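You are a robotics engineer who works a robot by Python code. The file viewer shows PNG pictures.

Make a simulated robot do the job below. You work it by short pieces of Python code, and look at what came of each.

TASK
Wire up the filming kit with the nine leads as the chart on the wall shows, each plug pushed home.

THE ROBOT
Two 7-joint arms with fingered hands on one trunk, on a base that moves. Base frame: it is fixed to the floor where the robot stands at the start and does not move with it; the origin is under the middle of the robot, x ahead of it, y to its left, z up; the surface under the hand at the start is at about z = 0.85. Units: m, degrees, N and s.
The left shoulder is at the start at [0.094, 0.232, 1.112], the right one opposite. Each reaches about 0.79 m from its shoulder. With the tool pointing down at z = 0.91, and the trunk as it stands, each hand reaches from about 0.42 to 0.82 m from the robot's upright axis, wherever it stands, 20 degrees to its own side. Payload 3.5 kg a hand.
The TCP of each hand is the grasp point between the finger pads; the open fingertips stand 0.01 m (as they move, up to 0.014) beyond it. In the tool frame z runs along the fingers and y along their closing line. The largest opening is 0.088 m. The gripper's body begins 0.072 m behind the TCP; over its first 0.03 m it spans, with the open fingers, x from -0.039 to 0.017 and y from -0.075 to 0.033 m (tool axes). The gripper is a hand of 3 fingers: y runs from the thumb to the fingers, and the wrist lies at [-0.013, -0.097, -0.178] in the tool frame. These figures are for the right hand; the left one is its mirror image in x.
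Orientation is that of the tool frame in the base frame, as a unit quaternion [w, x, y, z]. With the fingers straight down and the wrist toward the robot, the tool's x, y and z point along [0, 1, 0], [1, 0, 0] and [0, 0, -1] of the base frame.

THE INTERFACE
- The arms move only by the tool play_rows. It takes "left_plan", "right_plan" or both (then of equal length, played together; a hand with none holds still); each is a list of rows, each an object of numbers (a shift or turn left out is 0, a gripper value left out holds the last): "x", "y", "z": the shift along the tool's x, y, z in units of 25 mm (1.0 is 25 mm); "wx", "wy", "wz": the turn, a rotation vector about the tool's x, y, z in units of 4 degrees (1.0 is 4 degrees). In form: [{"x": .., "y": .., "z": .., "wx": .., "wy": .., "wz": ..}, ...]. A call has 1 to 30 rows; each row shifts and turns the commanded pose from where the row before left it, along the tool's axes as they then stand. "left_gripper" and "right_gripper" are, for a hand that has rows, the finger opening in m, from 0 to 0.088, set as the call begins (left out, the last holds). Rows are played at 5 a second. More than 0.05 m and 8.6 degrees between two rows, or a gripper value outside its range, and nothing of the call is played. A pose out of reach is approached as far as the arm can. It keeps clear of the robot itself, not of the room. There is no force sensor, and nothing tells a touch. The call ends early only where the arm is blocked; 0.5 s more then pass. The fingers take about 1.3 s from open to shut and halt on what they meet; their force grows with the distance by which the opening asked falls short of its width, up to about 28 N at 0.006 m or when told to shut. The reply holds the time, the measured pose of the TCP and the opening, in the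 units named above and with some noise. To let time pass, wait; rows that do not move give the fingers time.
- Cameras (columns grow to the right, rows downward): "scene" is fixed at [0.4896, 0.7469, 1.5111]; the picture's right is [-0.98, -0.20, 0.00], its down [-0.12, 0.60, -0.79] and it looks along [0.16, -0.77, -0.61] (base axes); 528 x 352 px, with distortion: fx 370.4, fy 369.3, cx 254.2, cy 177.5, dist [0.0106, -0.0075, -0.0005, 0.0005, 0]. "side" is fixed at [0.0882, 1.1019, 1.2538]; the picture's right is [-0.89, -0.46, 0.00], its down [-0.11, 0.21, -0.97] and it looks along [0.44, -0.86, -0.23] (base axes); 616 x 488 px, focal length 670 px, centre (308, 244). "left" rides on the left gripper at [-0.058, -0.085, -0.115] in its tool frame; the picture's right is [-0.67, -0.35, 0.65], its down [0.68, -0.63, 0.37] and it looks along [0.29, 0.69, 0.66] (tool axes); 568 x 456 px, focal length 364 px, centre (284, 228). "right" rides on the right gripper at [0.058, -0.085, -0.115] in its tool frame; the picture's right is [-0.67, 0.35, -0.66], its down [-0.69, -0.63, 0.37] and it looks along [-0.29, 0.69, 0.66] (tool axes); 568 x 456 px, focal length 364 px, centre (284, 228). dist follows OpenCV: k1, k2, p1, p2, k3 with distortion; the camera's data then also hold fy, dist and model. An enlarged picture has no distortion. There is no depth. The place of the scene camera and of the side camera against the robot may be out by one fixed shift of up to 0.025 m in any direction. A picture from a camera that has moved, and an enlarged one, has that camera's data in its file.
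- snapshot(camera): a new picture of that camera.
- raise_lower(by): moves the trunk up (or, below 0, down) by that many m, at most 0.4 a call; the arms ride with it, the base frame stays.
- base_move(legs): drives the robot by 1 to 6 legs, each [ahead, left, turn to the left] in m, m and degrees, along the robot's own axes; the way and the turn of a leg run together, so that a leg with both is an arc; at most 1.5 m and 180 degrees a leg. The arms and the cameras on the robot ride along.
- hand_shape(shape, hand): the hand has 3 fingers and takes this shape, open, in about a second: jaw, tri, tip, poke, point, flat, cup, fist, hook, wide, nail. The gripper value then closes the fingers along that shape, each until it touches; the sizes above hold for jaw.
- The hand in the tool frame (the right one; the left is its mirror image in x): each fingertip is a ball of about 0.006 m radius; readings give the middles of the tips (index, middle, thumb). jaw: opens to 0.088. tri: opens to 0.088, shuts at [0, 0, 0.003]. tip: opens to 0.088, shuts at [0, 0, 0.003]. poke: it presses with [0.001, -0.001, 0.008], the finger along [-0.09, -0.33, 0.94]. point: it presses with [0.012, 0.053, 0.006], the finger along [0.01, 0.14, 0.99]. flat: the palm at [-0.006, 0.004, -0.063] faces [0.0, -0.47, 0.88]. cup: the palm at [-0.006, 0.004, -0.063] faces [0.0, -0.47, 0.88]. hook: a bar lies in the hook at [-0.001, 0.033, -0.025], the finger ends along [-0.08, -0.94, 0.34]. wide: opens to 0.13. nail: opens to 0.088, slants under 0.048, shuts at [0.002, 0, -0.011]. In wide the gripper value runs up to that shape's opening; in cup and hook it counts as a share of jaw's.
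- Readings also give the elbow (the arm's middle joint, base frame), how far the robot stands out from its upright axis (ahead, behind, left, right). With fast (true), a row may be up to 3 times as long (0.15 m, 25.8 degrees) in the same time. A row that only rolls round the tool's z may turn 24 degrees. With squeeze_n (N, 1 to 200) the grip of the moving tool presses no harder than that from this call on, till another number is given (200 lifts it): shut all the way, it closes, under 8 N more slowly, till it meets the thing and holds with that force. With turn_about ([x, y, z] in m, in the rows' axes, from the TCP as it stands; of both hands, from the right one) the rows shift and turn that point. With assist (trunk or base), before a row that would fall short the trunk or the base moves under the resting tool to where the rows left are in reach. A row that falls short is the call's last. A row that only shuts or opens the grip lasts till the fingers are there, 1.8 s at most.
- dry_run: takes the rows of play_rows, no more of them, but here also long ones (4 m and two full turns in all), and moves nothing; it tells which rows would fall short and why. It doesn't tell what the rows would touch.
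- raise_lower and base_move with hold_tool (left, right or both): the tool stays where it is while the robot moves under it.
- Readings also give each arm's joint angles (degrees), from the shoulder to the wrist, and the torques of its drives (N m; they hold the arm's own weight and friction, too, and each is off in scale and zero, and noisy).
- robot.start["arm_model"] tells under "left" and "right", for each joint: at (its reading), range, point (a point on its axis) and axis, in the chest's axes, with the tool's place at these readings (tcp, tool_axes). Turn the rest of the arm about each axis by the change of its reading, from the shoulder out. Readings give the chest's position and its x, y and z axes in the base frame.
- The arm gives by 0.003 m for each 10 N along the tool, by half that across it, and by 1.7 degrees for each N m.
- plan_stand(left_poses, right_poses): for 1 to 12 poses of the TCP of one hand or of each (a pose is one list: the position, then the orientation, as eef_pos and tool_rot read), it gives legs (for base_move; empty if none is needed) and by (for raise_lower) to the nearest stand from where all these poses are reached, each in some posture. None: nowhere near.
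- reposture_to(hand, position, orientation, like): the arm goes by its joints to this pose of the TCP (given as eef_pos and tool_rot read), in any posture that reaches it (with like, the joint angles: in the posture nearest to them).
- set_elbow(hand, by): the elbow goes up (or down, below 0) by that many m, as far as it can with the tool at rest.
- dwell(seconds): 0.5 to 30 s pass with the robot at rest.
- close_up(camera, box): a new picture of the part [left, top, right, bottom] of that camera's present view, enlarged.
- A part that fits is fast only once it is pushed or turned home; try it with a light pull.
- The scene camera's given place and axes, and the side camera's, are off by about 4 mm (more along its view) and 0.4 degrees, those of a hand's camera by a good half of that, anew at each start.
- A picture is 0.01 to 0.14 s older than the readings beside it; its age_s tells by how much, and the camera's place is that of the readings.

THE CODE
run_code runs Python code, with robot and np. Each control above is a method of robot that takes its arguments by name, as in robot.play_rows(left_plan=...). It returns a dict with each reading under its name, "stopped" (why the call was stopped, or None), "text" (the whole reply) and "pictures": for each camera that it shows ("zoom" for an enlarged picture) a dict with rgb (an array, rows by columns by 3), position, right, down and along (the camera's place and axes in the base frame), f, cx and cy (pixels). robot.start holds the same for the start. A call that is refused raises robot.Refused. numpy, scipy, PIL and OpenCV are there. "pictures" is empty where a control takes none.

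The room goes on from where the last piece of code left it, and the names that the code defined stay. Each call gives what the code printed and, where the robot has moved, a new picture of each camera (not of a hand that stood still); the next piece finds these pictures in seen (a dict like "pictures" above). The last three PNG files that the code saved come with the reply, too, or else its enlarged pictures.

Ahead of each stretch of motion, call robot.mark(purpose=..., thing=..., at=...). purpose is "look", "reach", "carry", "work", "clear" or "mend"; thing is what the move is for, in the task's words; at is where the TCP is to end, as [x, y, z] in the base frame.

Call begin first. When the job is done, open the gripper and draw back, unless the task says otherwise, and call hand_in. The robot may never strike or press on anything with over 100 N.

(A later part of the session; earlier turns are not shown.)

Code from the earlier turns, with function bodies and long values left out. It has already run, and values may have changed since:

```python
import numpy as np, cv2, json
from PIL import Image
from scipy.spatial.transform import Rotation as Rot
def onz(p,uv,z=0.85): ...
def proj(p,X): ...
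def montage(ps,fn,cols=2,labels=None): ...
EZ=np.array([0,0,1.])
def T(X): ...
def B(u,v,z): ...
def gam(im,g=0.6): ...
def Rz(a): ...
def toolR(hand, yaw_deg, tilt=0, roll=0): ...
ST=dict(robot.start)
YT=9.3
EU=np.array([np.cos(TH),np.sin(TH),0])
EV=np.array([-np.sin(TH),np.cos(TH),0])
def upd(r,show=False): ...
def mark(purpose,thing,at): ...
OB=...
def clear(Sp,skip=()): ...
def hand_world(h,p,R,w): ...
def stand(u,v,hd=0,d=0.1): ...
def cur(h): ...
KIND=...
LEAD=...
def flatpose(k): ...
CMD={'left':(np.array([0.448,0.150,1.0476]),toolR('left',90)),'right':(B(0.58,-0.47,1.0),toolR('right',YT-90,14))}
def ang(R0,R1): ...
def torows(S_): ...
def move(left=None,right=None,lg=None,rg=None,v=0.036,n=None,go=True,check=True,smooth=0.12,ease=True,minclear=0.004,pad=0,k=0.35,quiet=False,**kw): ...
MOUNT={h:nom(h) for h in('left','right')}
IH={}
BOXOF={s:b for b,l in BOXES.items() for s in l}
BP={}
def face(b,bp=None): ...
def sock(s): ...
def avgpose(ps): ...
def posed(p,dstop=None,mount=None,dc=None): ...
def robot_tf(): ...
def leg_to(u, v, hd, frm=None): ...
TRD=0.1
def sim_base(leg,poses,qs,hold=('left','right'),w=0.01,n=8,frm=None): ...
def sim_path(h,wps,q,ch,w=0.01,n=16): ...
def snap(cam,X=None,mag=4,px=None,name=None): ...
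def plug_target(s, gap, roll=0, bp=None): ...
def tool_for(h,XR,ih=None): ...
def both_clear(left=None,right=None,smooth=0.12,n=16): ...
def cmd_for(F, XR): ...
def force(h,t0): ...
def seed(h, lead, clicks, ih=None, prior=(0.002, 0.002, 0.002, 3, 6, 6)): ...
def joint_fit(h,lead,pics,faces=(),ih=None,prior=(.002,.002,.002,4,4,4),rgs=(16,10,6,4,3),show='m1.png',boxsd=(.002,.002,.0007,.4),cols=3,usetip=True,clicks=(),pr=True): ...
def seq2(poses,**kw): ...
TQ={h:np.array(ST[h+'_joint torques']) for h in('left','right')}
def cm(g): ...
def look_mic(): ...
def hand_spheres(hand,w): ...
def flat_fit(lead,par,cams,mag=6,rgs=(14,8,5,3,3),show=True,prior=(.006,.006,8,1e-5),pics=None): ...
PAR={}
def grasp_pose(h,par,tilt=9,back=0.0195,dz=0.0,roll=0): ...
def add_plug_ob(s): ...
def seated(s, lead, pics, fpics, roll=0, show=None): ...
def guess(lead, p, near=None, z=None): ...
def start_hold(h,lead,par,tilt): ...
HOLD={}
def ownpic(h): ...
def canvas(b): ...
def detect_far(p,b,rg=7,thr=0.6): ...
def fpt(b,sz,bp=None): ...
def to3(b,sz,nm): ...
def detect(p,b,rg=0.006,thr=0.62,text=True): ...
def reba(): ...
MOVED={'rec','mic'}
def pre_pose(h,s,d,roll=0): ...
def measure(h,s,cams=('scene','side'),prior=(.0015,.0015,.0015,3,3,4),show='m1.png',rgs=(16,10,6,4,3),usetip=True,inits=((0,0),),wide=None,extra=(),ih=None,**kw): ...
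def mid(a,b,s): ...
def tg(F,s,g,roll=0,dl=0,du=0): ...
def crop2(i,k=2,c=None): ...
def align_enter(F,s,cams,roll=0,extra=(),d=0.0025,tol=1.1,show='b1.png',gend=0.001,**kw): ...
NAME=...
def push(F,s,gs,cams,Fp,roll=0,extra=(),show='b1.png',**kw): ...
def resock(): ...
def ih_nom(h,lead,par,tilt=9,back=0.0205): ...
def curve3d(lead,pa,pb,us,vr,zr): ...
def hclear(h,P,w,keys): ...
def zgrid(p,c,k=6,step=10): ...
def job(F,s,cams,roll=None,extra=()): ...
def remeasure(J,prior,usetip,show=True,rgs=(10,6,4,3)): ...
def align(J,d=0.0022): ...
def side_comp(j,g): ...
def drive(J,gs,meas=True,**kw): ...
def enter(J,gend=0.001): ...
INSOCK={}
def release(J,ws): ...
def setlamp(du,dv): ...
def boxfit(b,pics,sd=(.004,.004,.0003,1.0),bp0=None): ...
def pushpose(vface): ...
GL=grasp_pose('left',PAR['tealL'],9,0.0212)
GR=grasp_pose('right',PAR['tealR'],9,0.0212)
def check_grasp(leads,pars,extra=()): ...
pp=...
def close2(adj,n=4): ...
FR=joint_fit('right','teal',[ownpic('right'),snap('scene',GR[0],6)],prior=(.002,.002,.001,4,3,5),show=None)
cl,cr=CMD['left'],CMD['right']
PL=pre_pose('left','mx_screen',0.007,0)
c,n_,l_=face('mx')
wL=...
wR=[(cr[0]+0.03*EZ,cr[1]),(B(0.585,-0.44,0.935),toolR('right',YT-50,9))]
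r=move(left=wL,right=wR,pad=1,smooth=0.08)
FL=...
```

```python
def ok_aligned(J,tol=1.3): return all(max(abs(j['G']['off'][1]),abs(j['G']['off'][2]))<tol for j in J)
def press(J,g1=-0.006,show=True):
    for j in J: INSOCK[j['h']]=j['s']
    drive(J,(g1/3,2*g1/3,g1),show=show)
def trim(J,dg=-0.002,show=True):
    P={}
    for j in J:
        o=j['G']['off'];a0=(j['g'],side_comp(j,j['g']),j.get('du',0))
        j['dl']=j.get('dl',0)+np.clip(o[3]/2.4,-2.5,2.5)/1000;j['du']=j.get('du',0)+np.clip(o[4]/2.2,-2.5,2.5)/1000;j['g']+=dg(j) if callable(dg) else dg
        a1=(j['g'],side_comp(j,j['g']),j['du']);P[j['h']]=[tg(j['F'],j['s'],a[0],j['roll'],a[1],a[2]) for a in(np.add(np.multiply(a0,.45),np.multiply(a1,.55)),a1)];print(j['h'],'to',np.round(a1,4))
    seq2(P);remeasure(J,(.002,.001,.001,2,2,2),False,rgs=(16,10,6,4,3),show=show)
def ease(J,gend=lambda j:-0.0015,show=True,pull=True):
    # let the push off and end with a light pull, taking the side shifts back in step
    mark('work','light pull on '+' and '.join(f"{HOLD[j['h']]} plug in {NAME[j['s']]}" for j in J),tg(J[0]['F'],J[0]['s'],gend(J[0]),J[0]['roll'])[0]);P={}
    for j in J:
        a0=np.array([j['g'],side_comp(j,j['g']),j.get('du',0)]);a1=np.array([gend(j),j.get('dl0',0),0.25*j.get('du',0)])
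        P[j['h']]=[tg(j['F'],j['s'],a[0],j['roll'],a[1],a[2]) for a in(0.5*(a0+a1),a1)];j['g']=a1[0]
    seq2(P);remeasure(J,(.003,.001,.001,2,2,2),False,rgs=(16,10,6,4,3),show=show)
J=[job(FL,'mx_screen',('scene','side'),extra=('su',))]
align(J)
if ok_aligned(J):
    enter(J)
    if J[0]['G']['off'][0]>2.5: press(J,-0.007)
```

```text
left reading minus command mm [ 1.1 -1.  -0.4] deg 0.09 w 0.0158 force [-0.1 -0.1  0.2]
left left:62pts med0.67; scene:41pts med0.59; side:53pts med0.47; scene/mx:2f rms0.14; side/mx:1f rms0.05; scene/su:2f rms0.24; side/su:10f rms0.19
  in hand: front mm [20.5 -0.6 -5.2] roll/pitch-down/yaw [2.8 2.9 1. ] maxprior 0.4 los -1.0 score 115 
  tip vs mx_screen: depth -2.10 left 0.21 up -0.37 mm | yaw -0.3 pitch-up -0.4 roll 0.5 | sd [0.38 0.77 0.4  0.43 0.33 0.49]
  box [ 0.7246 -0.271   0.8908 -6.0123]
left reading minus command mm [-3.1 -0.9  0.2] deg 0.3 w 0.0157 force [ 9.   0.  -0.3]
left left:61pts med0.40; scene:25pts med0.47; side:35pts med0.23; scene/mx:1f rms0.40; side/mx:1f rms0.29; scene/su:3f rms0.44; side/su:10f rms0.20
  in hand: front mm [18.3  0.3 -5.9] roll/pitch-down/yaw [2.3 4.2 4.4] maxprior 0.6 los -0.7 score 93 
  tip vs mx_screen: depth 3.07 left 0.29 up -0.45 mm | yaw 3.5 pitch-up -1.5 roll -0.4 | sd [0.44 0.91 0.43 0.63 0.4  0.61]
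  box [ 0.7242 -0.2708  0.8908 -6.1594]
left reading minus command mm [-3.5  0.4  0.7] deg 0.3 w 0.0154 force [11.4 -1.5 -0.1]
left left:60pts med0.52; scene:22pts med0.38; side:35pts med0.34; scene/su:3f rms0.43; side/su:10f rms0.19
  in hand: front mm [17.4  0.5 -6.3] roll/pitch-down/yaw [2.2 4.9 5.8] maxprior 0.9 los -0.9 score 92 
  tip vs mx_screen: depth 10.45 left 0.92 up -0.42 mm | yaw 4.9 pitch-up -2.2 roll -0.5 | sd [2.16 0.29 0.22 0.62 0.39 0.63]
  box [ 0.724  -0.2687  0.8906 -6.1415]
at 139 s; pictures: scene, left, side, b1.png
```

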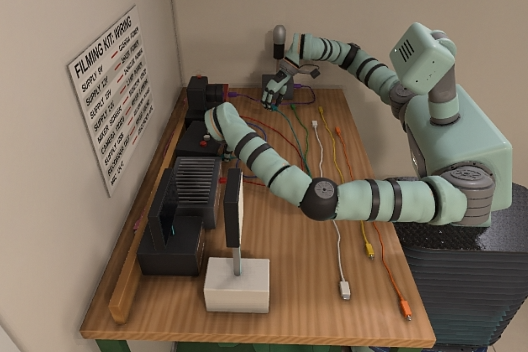

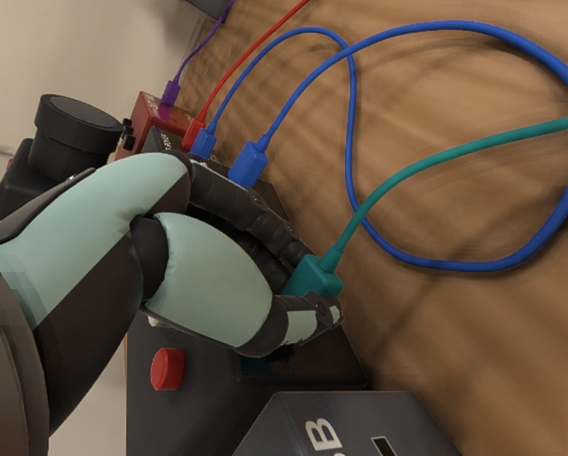

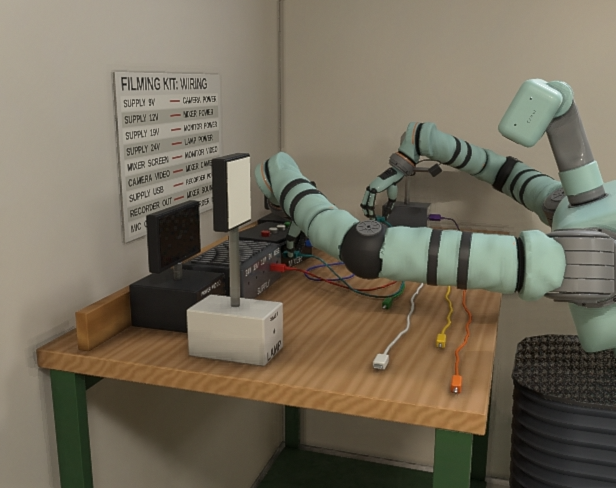

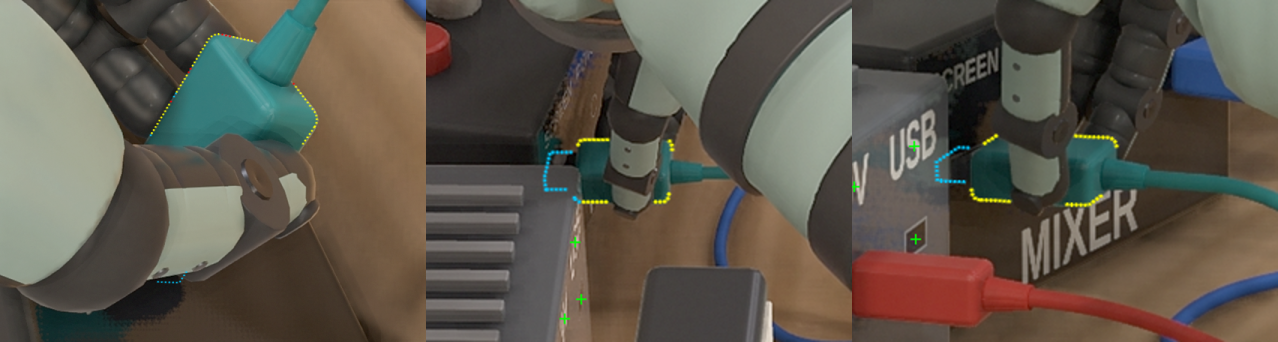

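```python
pr=snap('right',sock('mx_sound'),2.6);ps=snap('side',sock('mx_power'),6)
print(BP['mx'])
bp=boxfit('mx',[pr,ps],sd=(.004,.004,.0003,2))
bp=boxfit('mx',[pr,ps],sd=(.004,.004,.0003,2),bp0=bp)
montage([pr,ps],'b2.png',2)
```

```text
[ 0.724  -0.2704  0.8908 -6.1494]
mx [ 0.728  -0.2669  0.8909 -8.2835] [11, 0] rms 0.28
mx [ 0.7277 -0.2671  0.8911 -8.4275] [14, 2] rms 0.31
at 139 s; pictures: b2.png
```

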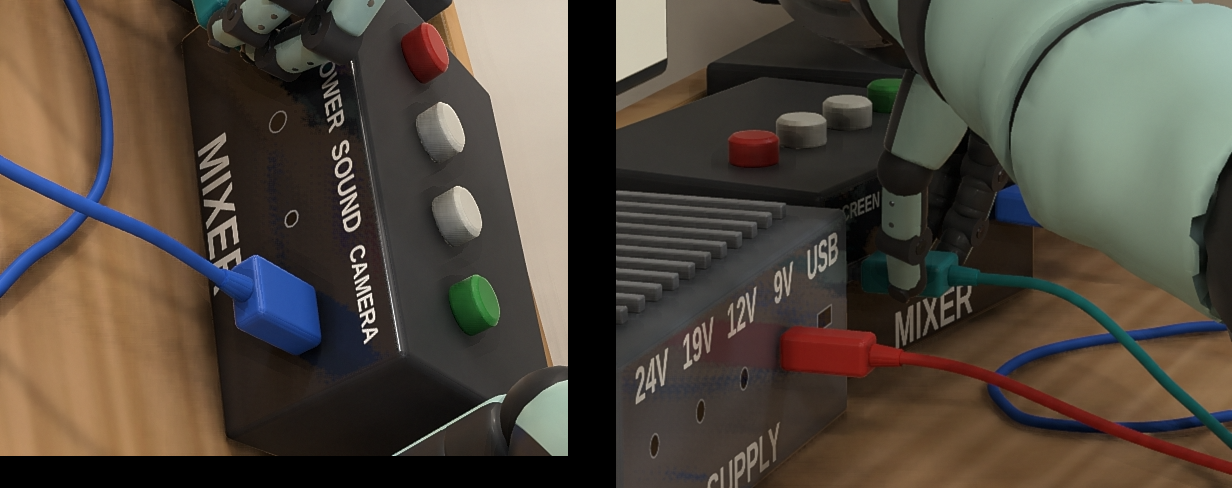

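```python
MX0=np.array([0.7241,-0.2699,0.891,-6.5]);BP['mx']=bp.copy();resock()
J[0]['cams']=('scene','side','right')
remeasure(J,(.002,.001,.001,2,2,2),False,rgs=(16,10,6,4,3))
pq=posed(snap('scene',B(0.79,-0.27,0.924),4));Image.fromarray(zgrid(pq,(264,177),1.6,40)).save('b2.png')
```

```text
left left:60pts med0.70; scene:22pts med0.44; side:34pts med0.37; right:7pts med0.37; side/mx:1f rms0.39; right/mx:5f rms0.20; scene/su:3f rms0.34; side/su:10f rms0.18
  in hand: front mm [17.4  0.9 -6. ] roll/pitch-down/yaw [2.9 4.3 6.8] maxprior 0.9 los -1.6 score 93 
  tip vs mx_screen: depth 5.01 left 0.54 up -0.26 mm | yaw 8.4 pitch-up -1.7 roll 0.2 | sd [0.44 0.2  0.16 0.43 0.29 0.54]
  box [ 0.7273 -0.2674  0.8909 -8.5284]
at 139 s; pictures: b1.png, b2.png
```

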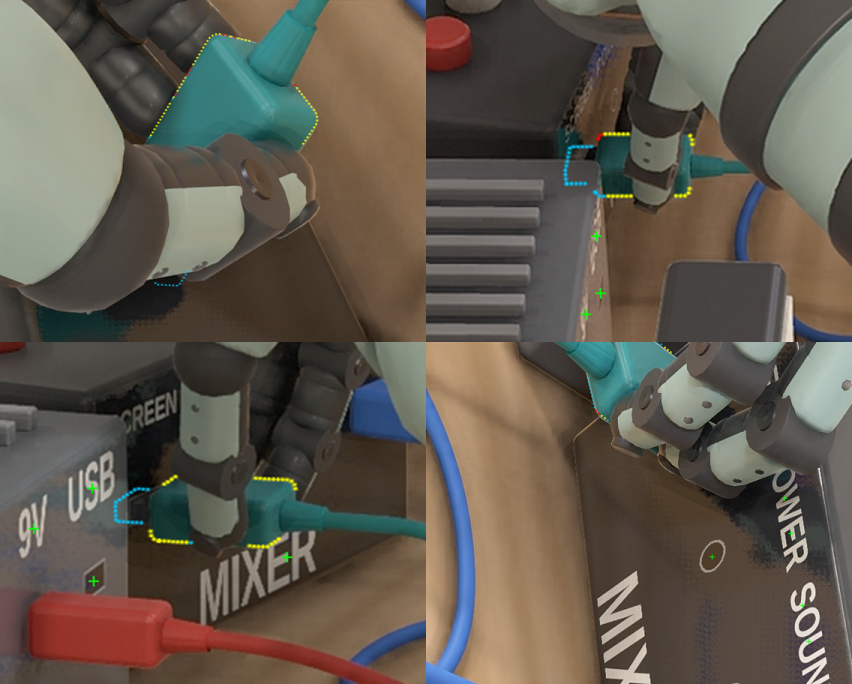

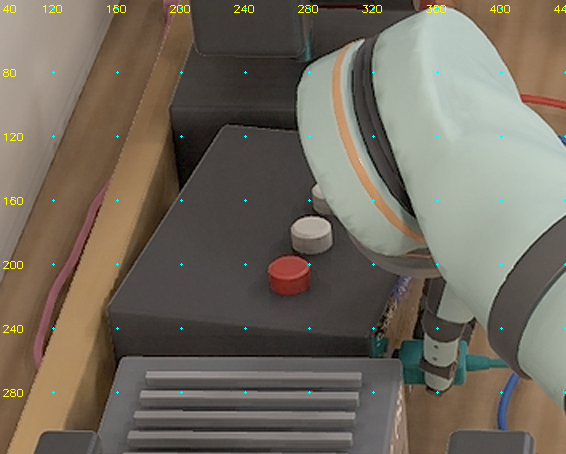

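```python
print(T(onz(pq,(155,229),0.924)),T(onz(pq,(229,114),0.924)))
def tg(F,s,g,roll=0,dl=0,du=0,dyaw=0,dpitch=0):
    bp=F['bp'][BOXOF[s]];X,R=plug_target(s,g,roll,bp);c,n,l=face(BOXOF[s],bp)
    return cmd_for(F,(X+dl*l+du*EZ,Rz(dyaw)@Rot.from_rotvec(-l*np.radians(dpitch)).as_matrix()@R))
j=J[0];j['F']=dict(j['F']);j['F']['bp']=dict(j['G']['bp'])
P=tg(j['F'],'mx_screen',-0.004,0,0.0008,-0.0005,-3.5);print(T(P[0]-CMD['left'][0])*1000,ang(P[1],CMD['left'][1]),hclear('left',P,0.016,['supply']))
mark('work','teal plug into MIXER SCREEN',P[0])
seq2({'left':[mid(CMD['left'],tg(j['F'],'mx_screen',-0.001,0,0.0008,-0.0005,-3.5),0.55),tg(j['F'],'mx_screen',-0.0015,0,0.0008,-0.0005,-3.5),P,tg(j['F'],'mx_screen',-0.0065,0,0.0012,-0.0007,-3.5)]})
def track(b,pics,sd=(.004,.004,.0003,2)):
    bp=boxfit(b,pics(),sd=sd);bp=boxfit(b,pics(),sd=sd,bp0=bp);BP[b]=bp;MOVED.add(b);resock()
track('mx',lambda:[snap('right',sock('mx_sound'),2.6),snap('side',sock('mx_power'),6)])
remeasure(J,(.002,.001,.001,2,2,3),False,rgs=(16,10,6,4,3))
```

```text
[ 0.8556 -0.1991  0.924 ] [ 0.8305 -0.3617  0.924 ]
[ 2.6256  4.891  -0.4056] 6.016113342003071 {'supply': -0.0038}
left reading minus command mm [-2.3  0.1 -0. ] deg 0.31 w 0.0155 force [ 9.6 -1.4 -0.3]
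mx [  0.7306  -0.2637   0.8914 -10.1797] [13, 0] rms 0.35
mx [  0.7299  -0.2641   0.8917 -10.3515] [13, 1] rms 0.53
left left:60pts med0.63; scene:16pts med0.40; side:28pts med0.34; right:7pts med0.40; side/mx:1f rms0.27; right/mx:5f rms0.15; scene/su:3f rms0.27; side/su:10f rms0.19; left/su:2f rms0.36
  in hand: front mm [17.4  0.8 -4.9] roll/pitch-down/yaw [3.1 3.4 5.3] maxprior 1.0 los -0.4 score 84 
  tip vs mx_screen: depth 7.88 left 0.23 up -0.17 mm | yaw 2.7 pitch-up -0.8 roll 0.0 | sd [0.32 0.21 0.19 0.48 0.35 0.61]
  box [  0.729   -0.2642   0.8912 -10.278 ]
at 140 s; pictures: scene, left, side, b1.png
```

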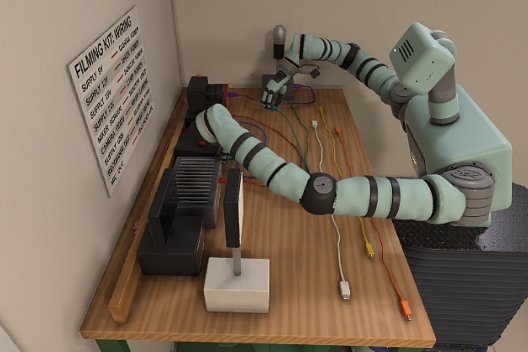

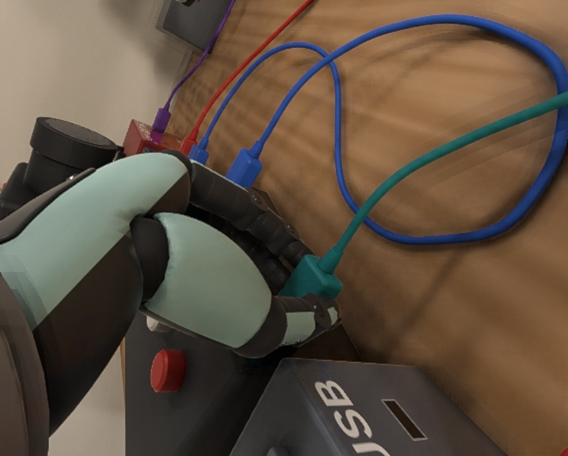

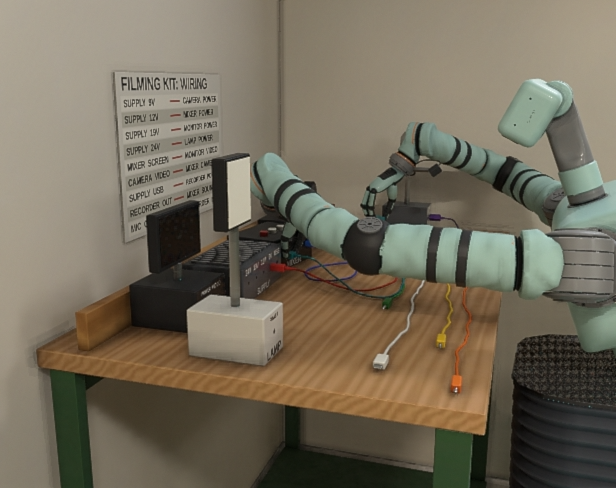

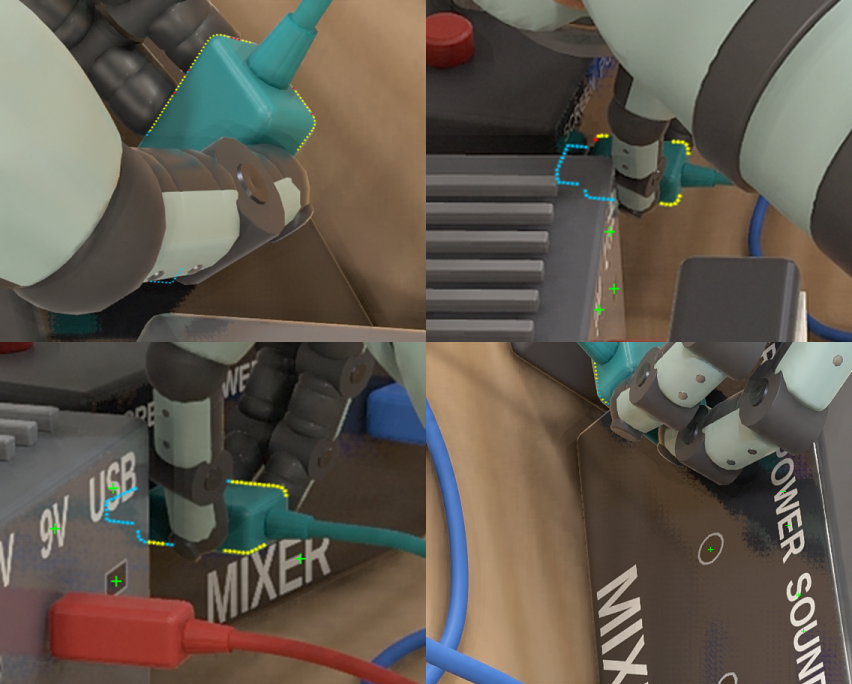

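```python
Sp=hand_world('left',*cur('left'),0.0155);C=T(Sp[:,:3])
lo=np.array([0.7243,-0.1705,0.85]);hi=np.array([0.842,0.033,0.925]);d=np.linalg.norm(np.maximum(np.maximum(lo-C,C-hi),0),axis=1)-Sp[:,3]
for i in np.argsort(d)[:5]: print(i,C[i].round(4),Sp[i,3],d[i].round(4))
Xc=B(0.7243,-0.1705,0.924)
a=snap('left',Xc,2.5);b=snap('side',Xc,6);c=snap('scene',Xc,6)
for p in(a,b,c):
    for X in(Xc,B(0.7243,-0.1705,0.851)):
        u=proj(posed(p),X);p['rgb']=cv2.circle(np.ascontiguousarray(p['rgb']),(int(u[0]),int(u[1])),3,(255,0,255),1)
montage([a,crop2(gam(b['rgb'])),crop2(gam(c['rgb']))],'b2.png',2)
```

```text
30 [ 0.7177 -0.1753  0.9277] 0.009333333333333332 -0.0008
29 [ 0.7195 -0.1788  0.9191] 0.008666666666666666 0.001
32 [ 0.716  -0.1718  0.9362] 0.012 0.002
31 [ 0.716  -0.1718  0.9362] 0.01 0.004
28 [ 0.7212 -0.1823  0.9106] 0.008 0.0042
at 140 s; pictures: b2.png
```

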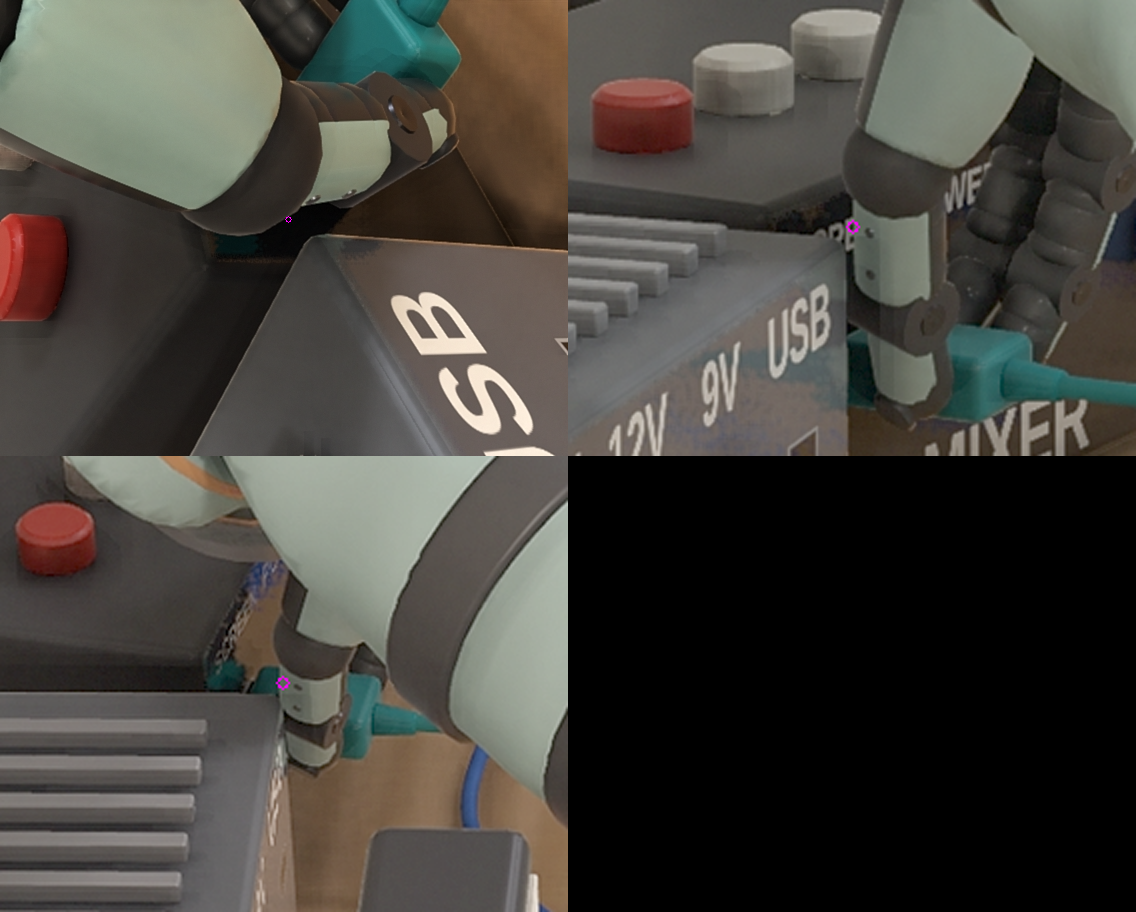

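```python
c,n_,l_=face('mx');c0=CMD['left'];piv=sock('mx_screen')
def nudge(c0,d,dyaw,piv): return (piv+Rz(dyaw)@(c0[0]-piv)+d,Rz(dyaw)@c0[1])
seq2({'left':[nudge(c0,0.0025*n_+0.0005*l_,-1,piv),nudge(c0,0.005*n_+0.001*l_,-2,piv)]})
track('mx',lambda:[snap('right',sock('mx_sound'),2.6),snap('side',sock('mx_power'),6)])
remeasure(J,(.002,.001,.001,2,2,3),False,rgs=(16,10,6,4,3))
montage([snap('left',Xc,2.5),crop2(gam(snap('scene',sock('mx_screen'),6)['rgb']),4)],'b2.png',2)
```

```text
left reading minus command mm [-2.9 -0.3  0.5] deg 0.09 w 0.0154 force [16.5 -1.1  0.5]
mx [  0.7296  -0.2648   0.8916 -10.3315] [14, 1] rms 0.32
mx [  0.7296  -0.2648   0.8916 -10.3294] [14, 1] rms 0.3
left left:66pts med0.50; scene:16pts med0.24; side:28pts med0.26; right:9pts med0.21; side/mx:1f rms0.21; right/mx:5f rms0.15; scene/su:3f rms0.35; side/su:10f rms0.17; left/su:2f rms0.46
  in hand: front mm [16.4  0.4 -5.3] roll/pitch-down/yaw [2.7 4.8 4.1] maxprior 0.8 los 0.1 score 95 
  tip vs mx_screen: depth 9.92 left -0.23 up -0.36 mm | yaw -0.8 pitch-up -2.0 roll -0.2 | sd [0.36 0.22 0.21 0.61 0.49 0.62]
  box [  0.7292  -0.2649   0.8913 -10.2521]
at 141 s; pictures: scene, left, side, b1.png, b2.png
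```

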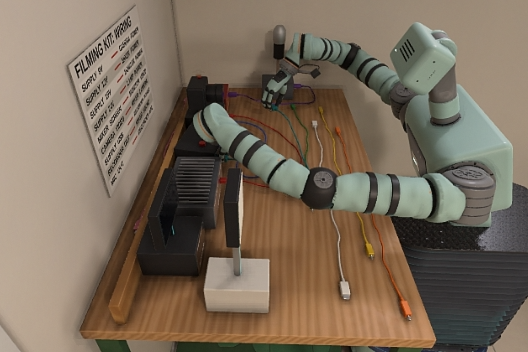

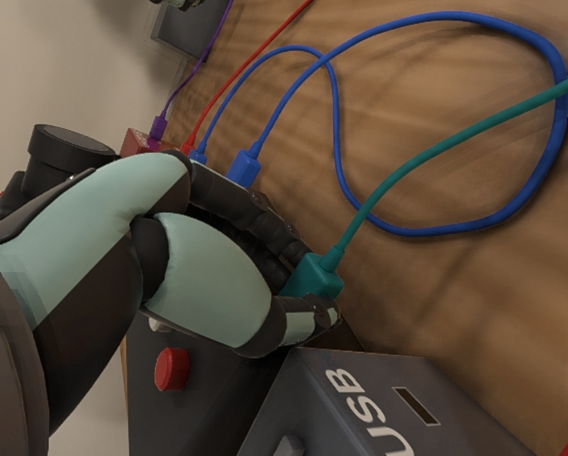

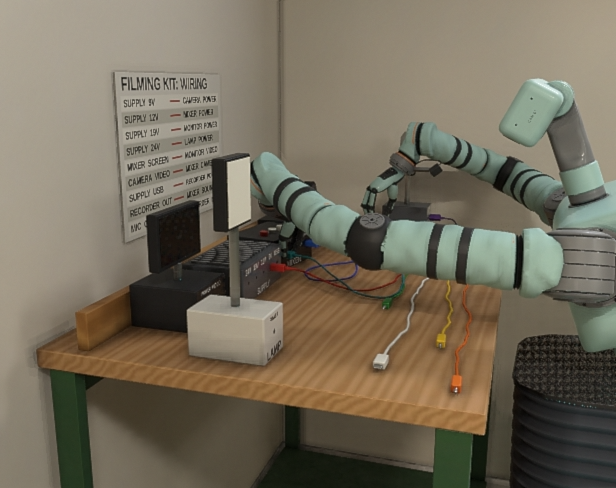

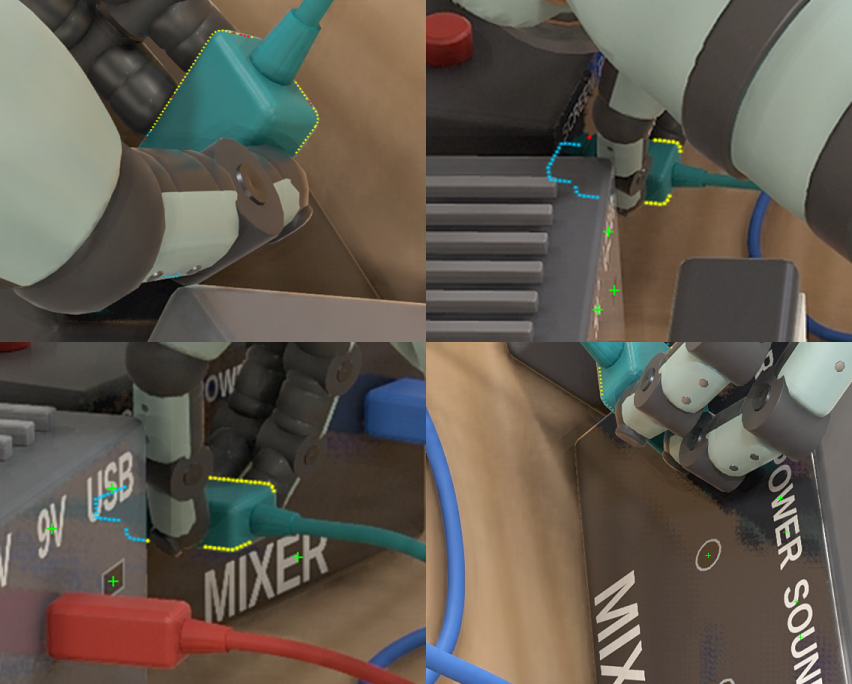

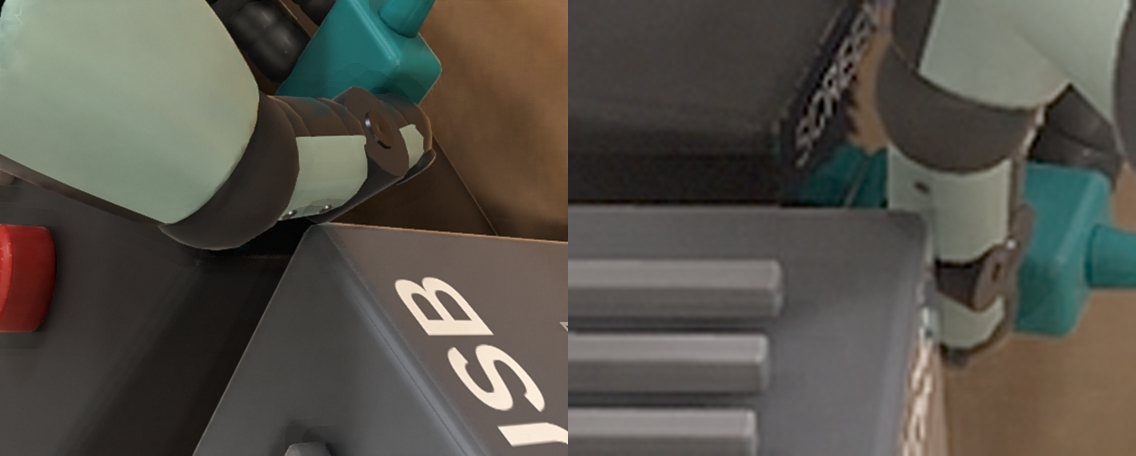

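```python
BP['mx']=np.array([0.7294,-0.2649,0.891,-10.29]);resock()
j['F']['bp']={'mx':BP['mx'].copy(),'su':BP['su']}
P=tg(j['F'],'mx_screen',-0.0018,0,-0.0003,-0.0005,-1.5);d=T(P[0]-CMD['left'][0])*1000;print(d,ang(P[1],CMD['left'][1]))
mark('work','light pull on teal plug in MIXER SCREEN',P[0])
seq2({'left':[mid(CMD['left'],P,0.4),mid(CMD['left'],P,0.75),P]})
remeasure(J,(.003,.001,.001,2,2,3),False,rgs=(16,10,6,4,3))
montage([snap('left',Xc,2.5),crop2(gam(snap('scene',sock('mx_screen'),6)['rgb']),4)],'b2.png',2)
```

```text
[-6.272   0.6177  0.2719] 2.2383962959937374
left reading minus command mm [-0.4  0.2 -0.2] deg 0.16 w 0.0154 force [ 5.   1.4 -0.6]
left left:61pts med0.48; scene:15pts med0.43; side:27pts med0.32; right:9pts med0.26; side/mx:1f rms0.12; right/mx:5f rms0.18; scene/su:3f rms0.16; side/su:10f rms0.18; left/su:2f rms0.31
  in hand: front mm [19.1 -0.8 -5.2] roll/pitch-down/yaw [3.  4.1 1.6] maxprior 1.3 los -0.8 score 87 
  tip vs mx_screen: depth 9.88 left -0.16 up -0.21 mm | yaw -0.7 pitch-up -1.3 roll 0.2 | sd [0.33 0.22 0.22 0.56 0.45 0.58]
  box [  0.729   -0.2661   0.8907 -10.3746]
at 142 s; pictures: scene, side, b1.png, b2.png
```

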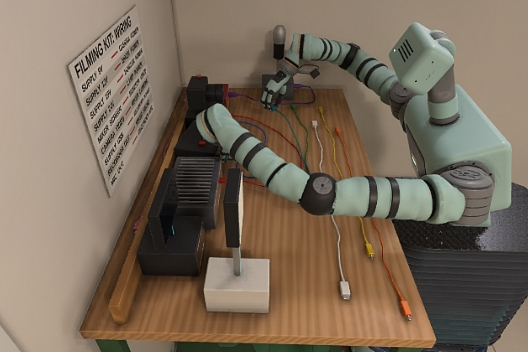

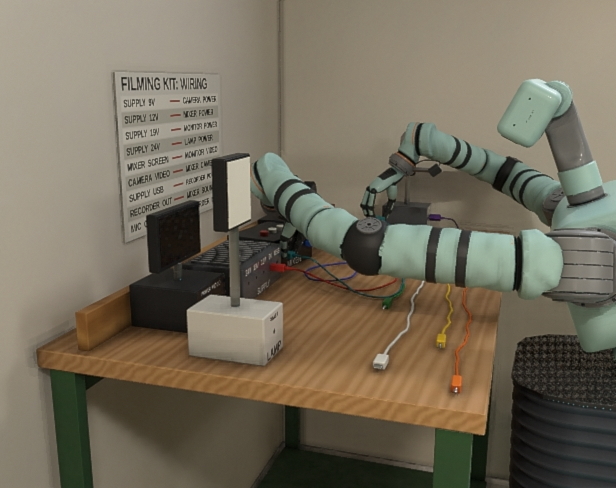

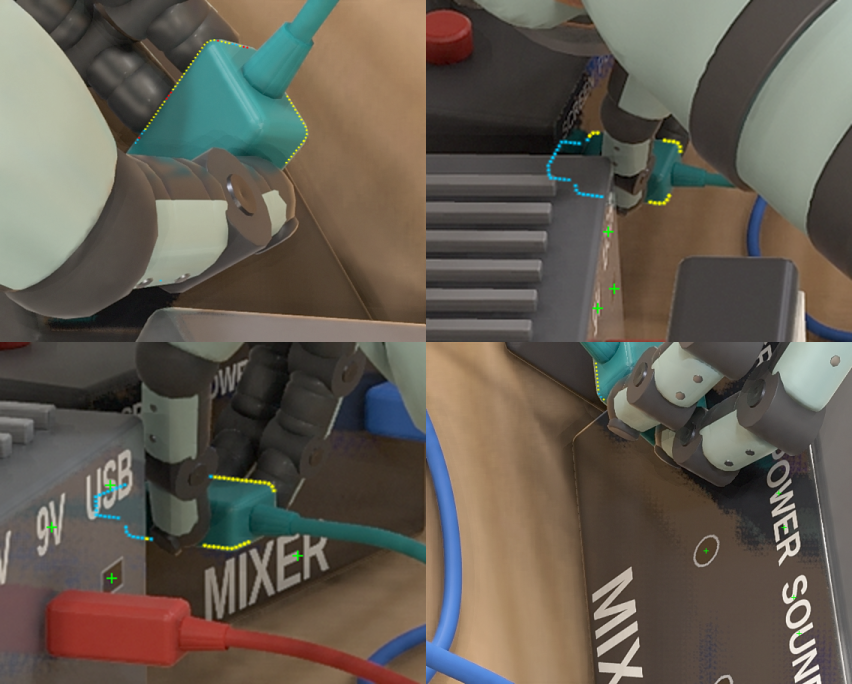

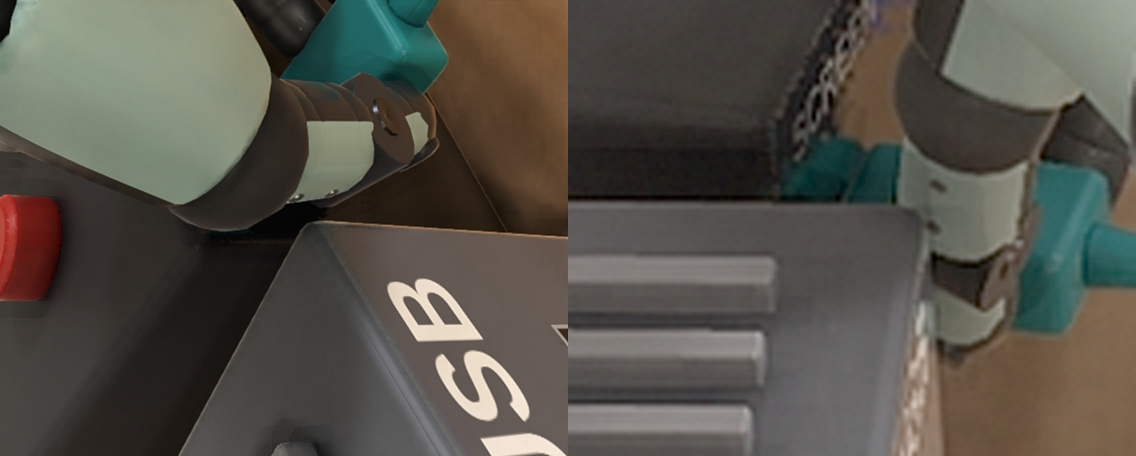

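```python
P=tg(j['F'],'mx_screen',0.0008,0,-0.0011,-0.0005,-1.5)
seq2({'left':[P]})
remeasure(J,(.003,.001,.001,2,2,3),False,rgs=(16,10,6,4,3),show=False)
if j['G']['off'][0]>9.0:
    j['G']['bp']['mx']=BP['mx'].copy();release(J,(0.0255,))
def mixerOB():
    u,v,_,y=BP['mx'];t=np.tan(np.radians(-y))
    for k,(a,b) in zip(('mixerC','mixerB','mixerA'),((-0.083,-0.028),(-0.028,0.028),(0.028,0.083))): OB[k]=(u+a*t,u+0.122+b*t,v+a-(0.12*t if k=='mixerC' else 0),v+b,0.85,0.924)
mixerOB();OB['supply']=(0.7205,0.842,-0.167,0.031,0.85,0.927);add_plug_ob('mx_cam');add_plug_ob('mx_screen')
# stands for the monitor's video socket with the right hand
cl,cr=CMD['left'],CMD['right'];c,n_,l_=face('mx')
PR=pre_pose('right','mon_video',0.007,0);PE=tool_for('right',plug_target('mon_video',-0.003,0))
q0={h:np.array(ST[h+'_joint angles']) for h in CMD}
for st in[(0.03,0.10,-2),(0.03,0.2,-2),(0.03,0.3,-2),(0.0,0.05,15)]:
    ch=stand(*st,TRD);print(st)
    for s,rl in(('mon_video',0),('mon_power',10)):
        P=tool_for('right',plug_target(s,0,rl));sim_path('right',[(P[0]-0.12*EU-0.08*EV+0.04*EZ,toolR('right',YT-30,9)),(P[0]-0.04*EU,P[1]),P],[95,75,-55,80,140,-90,-20],ch,0.016)
```

```text
left reading minus command mm [ 1.3  1.6 -0.6] deg 0.27 w 0.0153 force [-1.6  1.9 -1.5]
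left left:63pts med0.56; scene:15pts med0.51; side:28pts med0.25; right:13pts med0.30; side/mx:1f rms0.24; right/mx:5f rms0.15; scene/su:3f rms0.18; side/su:10f rms0.19; left/su:2f rms0.36
  in hand: front mm [20.6 -1.7 -5. ] roll/pitch-down/yaw [ 3.   3.4 -1. ] maxprior 1.1 los -1.1 score 92 
  tip vs mx_screen: depth 9.50 left -0.52 up -0.01 mm | yaw -3.1 pitch-up -0.5 roll 0.2 | sd [0.28 0.2  0.2  0.49 0.4  0.55]
  box [  0.7292  -0.266    0.8906 -10.3289]
left w 0.0237 [[-0.0049, 0.0179, 0.0032], [0.0089, 0.0187, 0.0035], [0.0015, -0.0179, 0.0024]] at [ 0.7179 -0.2066  0.8932] vs cmd mm [-0.1 -1.9 -1.3]
(0.03, 0.1, -2)
  right: hand (0.0038, 'mon', 0, 16) arm (0.076, 'table', 2, 13) joint margin (38, 4, 0) ikerr 0.0002 end [110.  32. -56.  54. 126. -84. -27.] sw 102
  right: hand (0.0041, 'mon', 0, 16) arm (0.0612, 'table', 5, 13) joint margin (39, 5, 16) ikerr 0.0002 end [106.  29. -52.  54. 125. -76. -30.] sw 107
(0.03, 0.2, -2)
  right: hand (0.0038, 'mon', 0, 16) arm (0.0734, 'table', 2, 13) joint margin (32, 5, 14) ikerr 0.0001 end [105.  45. -55.  61. 132. -88. -31.] sw 104
  right: hand (0.0041, 'mon', 0, 16) arm (0.0585, 'table', 5, 13) joint margin (32, 5, 15) ikerr 0.0001 end [101.  43. -51.  62. 132. -80. -34.] sw 108
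(0.03, 0.3, -2)
  right: hand (0.0038, 'mon', 0, 16) arm (0.0729, 'table', 2, 13) joint margin (24, 5, 13) ikerr 0.0001 end [101.  55. -53.  60. 140. -94. -38.] sw 106
  right: hand (0.0041, 'mon', 0, 16) arm (0.0618, 'table', 5, 13) joint margin (22, 5, 14) ikerr 0.0001 end [ 98.  54. -50.  61. 142. -87. -41.] sw 108
(0.0, 0.05, 15)
  right: hand (0.0038, 'mon', 0, 16) arm (0.0725, 'table', 1, 14) joint margin (31, 4, 0) ikerr 0.0001 end [102.  54. -56.  68. 124. -80. -19.] sw 102
  right: hand (0.0041, 'mon', 0, 16) arm (0.0649, 'table', 5, 14) joint margin (33, 4, 0) ikerr 0.0002 end [ 99.  52. -52.  68. 123. -71. -23.] sw 105
at 144 s; pictures: scene, left, side, 879_zoom.png, 880_zoom.png, 882_zoom.png
```

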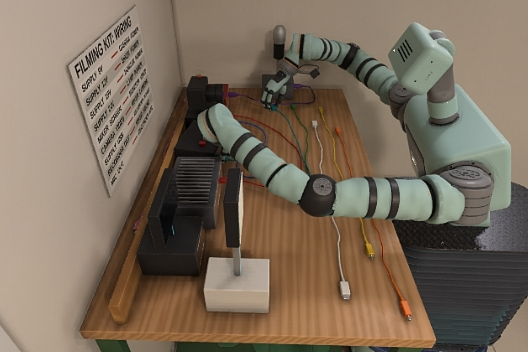

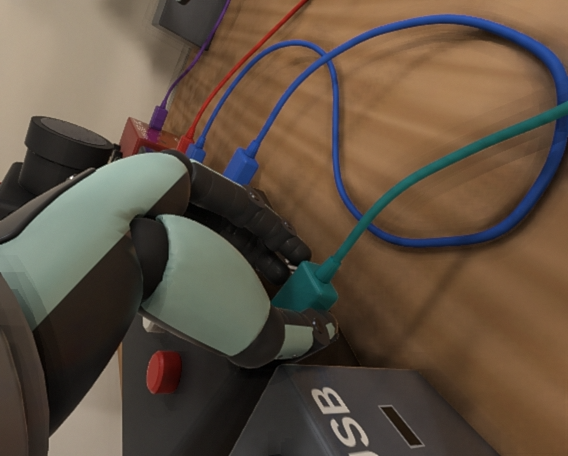

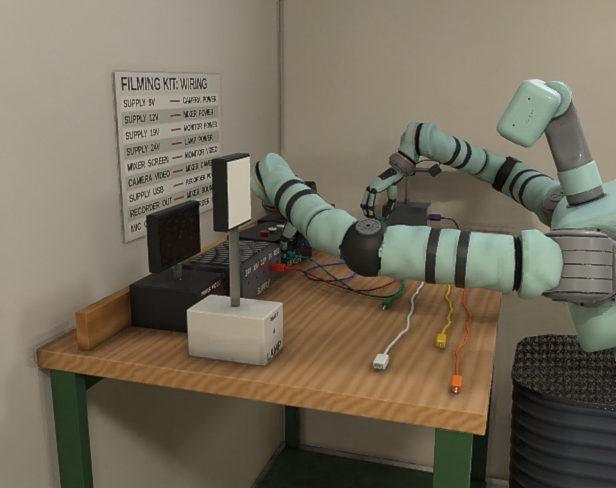

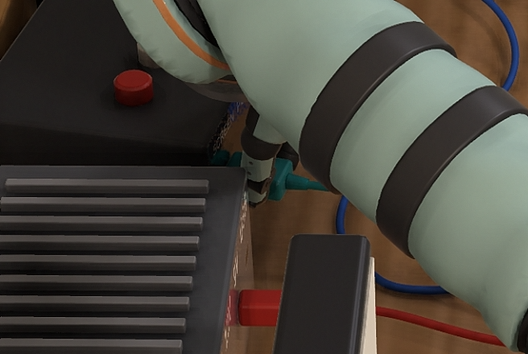

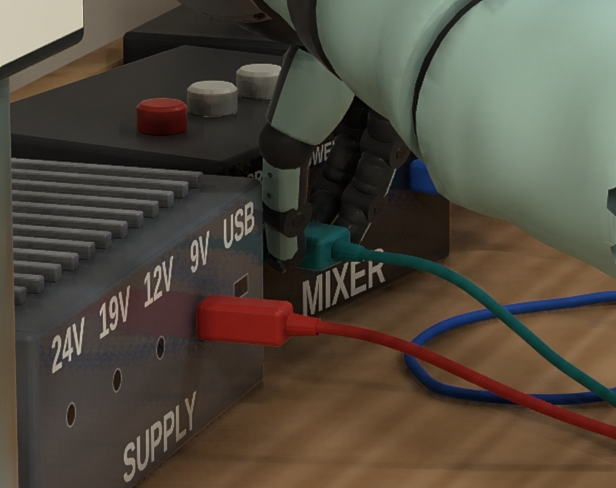

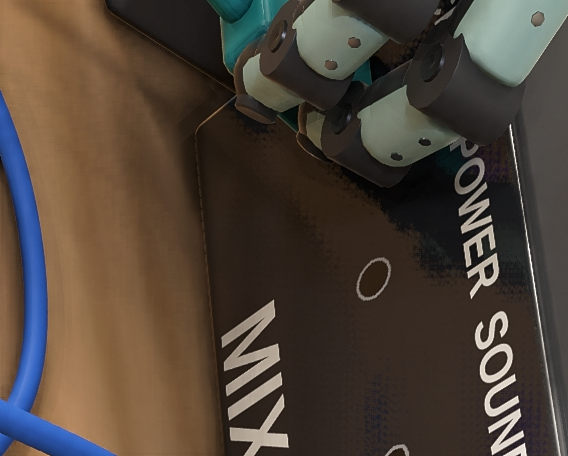

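```python
def vis(h,P,X,w=0.025):
    # where X falls in the hand's picture and how far the line of sight passes from the hand
    pos,Rm=MOUNT[h];o=P[0]+P[1]@pos;a=(P[1]@Rm).T@(X-o);uv=np.array([284+364*a[0]/a[2],228+364*a[1]/a[2]])
    Sp=hand_world(h,*P,w);d=(X-o)/np.linalg.norm(X-o);cc=Sp[:,:3]-o;t=cc@d;m=t>0.04
    gap=(np.sqrt(np.maximum((cc*cc).sum(1)-t*t,0))-Sp[:,3])[m].min();return uv.round(0).tolist(),round(float(gap),3),round(float(np.linalg.norm(X-o)),3)
Xm=sock('mon_video')-0.012*EU
for yaw in(30,45,60,75):
    for pos in((0.53,0.22,0.97),(0.52,0.27,0.97),(0.54,0.17,0.99)):
        P=(B(*pos),toolR('left',YT+yaw,9));print(yaw,pos,vis('left',P,Xm),clear(hand_world('left',*P,0.025),('table',))[:2])
st=(0.03,0.03,-2.1);leg=leg_to(*st);dv=st[1]-robot_tf()[1]
```

```text
30 (0.53, 0.22, 0.97) ([223.0, 226.0], -0.003, 0.392) (0.0574, 'lamp')
30 (0.52, 0.27, 0.97) ([220.0, 189.0], -0.005, 0.422) (0.0651, 'lamp')
30 (0.54, 0.17, 0.99) ([243.0, 273.0], 0.0, 0.377) (0.0702, 'lamp')
45 (0.53, 0.22, 0.97) ([245.0, 173.0], 0.003, 0.386) (0.0558, 'lamp')
45 (0.52, 0.27, 0.97) ([248.0, 132.0], 0.016, 0.413) (0.0638, 'lamp')
45 (0.54, 0.17, 0.99) ([258.0, 224.0], -0.004, 0.374) (0.068, 'lamp')
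60 (0.53, 0.22, 0.97) ([275.0, 122.0], 0.025, 0.375) (0.0551, 'lamp')
60 (0.52, 0.27, 0.97) ([285.0, 75.0], 0.039, 0.399) (0.0641, 'lamp')
60 (0.54, 0.17, 0.99) ([280.0, 177.0], 0.011, 0.367) (0.0629, 'panel')
75 (0.53, 0.22, 0.97) ([314.0, 70.0], 0.044, 0.361) (0.0553, 'lamp')
75 (0.52, 0.27, 0.97) ([334.0, 16.0], 0.051, 0.382) (0.0642, 'lamp')
75 (0.54, 0.17, 0.99) ([310.0, 133.0], 0.031, 0.357) (0.0592, 'panel')
at 144 s; pictures: none, as the robot has not moved
```

```python
cl,cr=CMD['left'],CMD['right'];c,n_,l_=face('mx')
wL=[(cl[0]-0.014*n_+0.008*EZ,cl[1]),(cl[0]-0.04*n_+0.04*EZ,cl[1]),(B(0.60,-0.11,0.965),toolR('left',YT+25,9)),(B(0.53,0.22-dv,0.97),toolR('left',YT+62,9))]
wR=[(B(0.59,-0.39,0.955),toolR('right',YT-42,9)),(B(0.61,0.03-dv-0.05,0.965),toolR('right',YT-28,9))]
print(both_clear(wL,wR))
mark('carry','teal lead plug to MONITOR VIDEO',PR[0])
r=move(left=wL,right=wR,minclear=-0.004,smooth=0.08)
if r:
    o=sim_base(leg,{h:CMD[h] for h in CMD},{h:ST[h+'_joint angles'] for h in CMD},hold=(),w=0.02)
    Image.fromarray(snap('scene',B(0.56,-0.2,0.86),2.5)['rgb']).save('b1.png')
```

```text
(0.131, 9)
left: hand (-0.0043, 'plug_mx_screen', 12, 1) arm (0.0692, 'table', 1, 1) joint margin (14, 4, 16) ikerr 0.0001 end [114.  93. -58. 130. 119. -94.  69.] sw -89
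right: hand (0.0828, 'plug_mx_cam', 0, 10) arm (0.0445, 'sidewall', 5, 0) joint margin (30, 4, 0) ikerr 0.0002 end [107.  50. -48.  97. 114. -95.  33.] sw 102
16 rows; ['every row is in reach']
NOT PLAYED
at 144 s; pictures: scene, side
```

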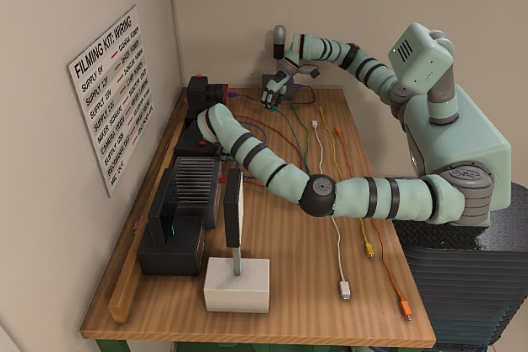

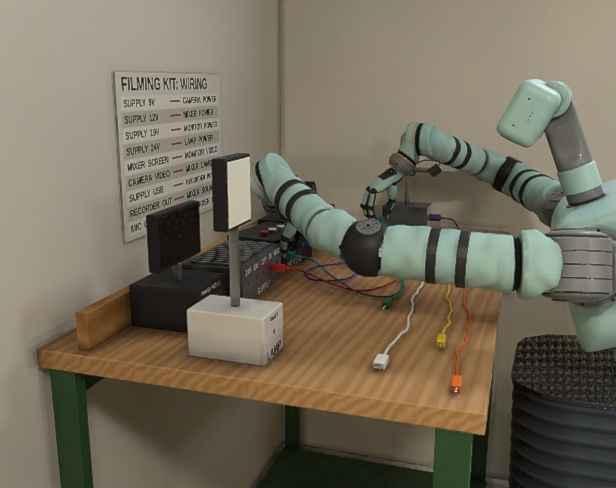

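```python
r=move(left=wL,right=wR,minclear=-0.005,smooth=0.08)
if r:
    o=sim_base(leg,{h:CMD[h] for h in CMD},{h:ST[h+'_joint angles'] for h in CMD},hold=(),w=0.02)
    Image.fromarray(snap('scene',B(0.56,-0.2,0.86),2.5)['rgb']).save('b1.png')
```

```text
left: hand (-0.0043, 'plug_mx_screen', 12, 1) arm (0.0692, 'table', 1, 1) joint margin (14, 4, 16) ikerr 0.0001 end [114.  93. -58. 130. 119. -94.  69.] sw -89
right: hand (0.0828, 'plug_mx_cam', 0, 10) arm (0.0445, 'sidewall', 5, 0) joint margin (30, 4, 0) ikerr 0.0002 end [107.  50. -48.  97. 114. -95.  33.] sw 102
16 rows; ['every row is in reach']
left at [0.5299 0.0074 0.9695] err mm [-0.1 -0.6 -0.5] deg 0.18 w 0.0268 q [115.7, 92.7, -59.3, 130.3, 119.1, -93.7, 68.9] elbow [0.3232 0.296  1.083 ]
right at [ 0.6091 -0.2311  0.9654] err mm [-0.9  0.9  0.4] deg 0.36 w 0.014 q [107.8, 51.2, -48.1, 97.8, 114.9, -94.8, 33.3] elbow [ 0.4343 -0.5451  1.02  ]
 base: left hand (0.0559, 'lamp', 0) arm (0.1101, 'table', 0) margin (14, 4) ikerr 0.0001 [115.  92. -60. 130. 118. -93.  68.] sw -88 end [0.5308 0.2198 0.9698]
 base: right hand (0.0815, 'plug_su_9', 0) arm (0.0856, 'table', 1) margin (47, 4) ikerr 0.0001 [107.  51. -48.  97. 114. -94.  33.] sw 101 end [ 0.6105 -0.0197  0.9651]
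at 149 s; pictures: scene, right, left, side, b1.png
```

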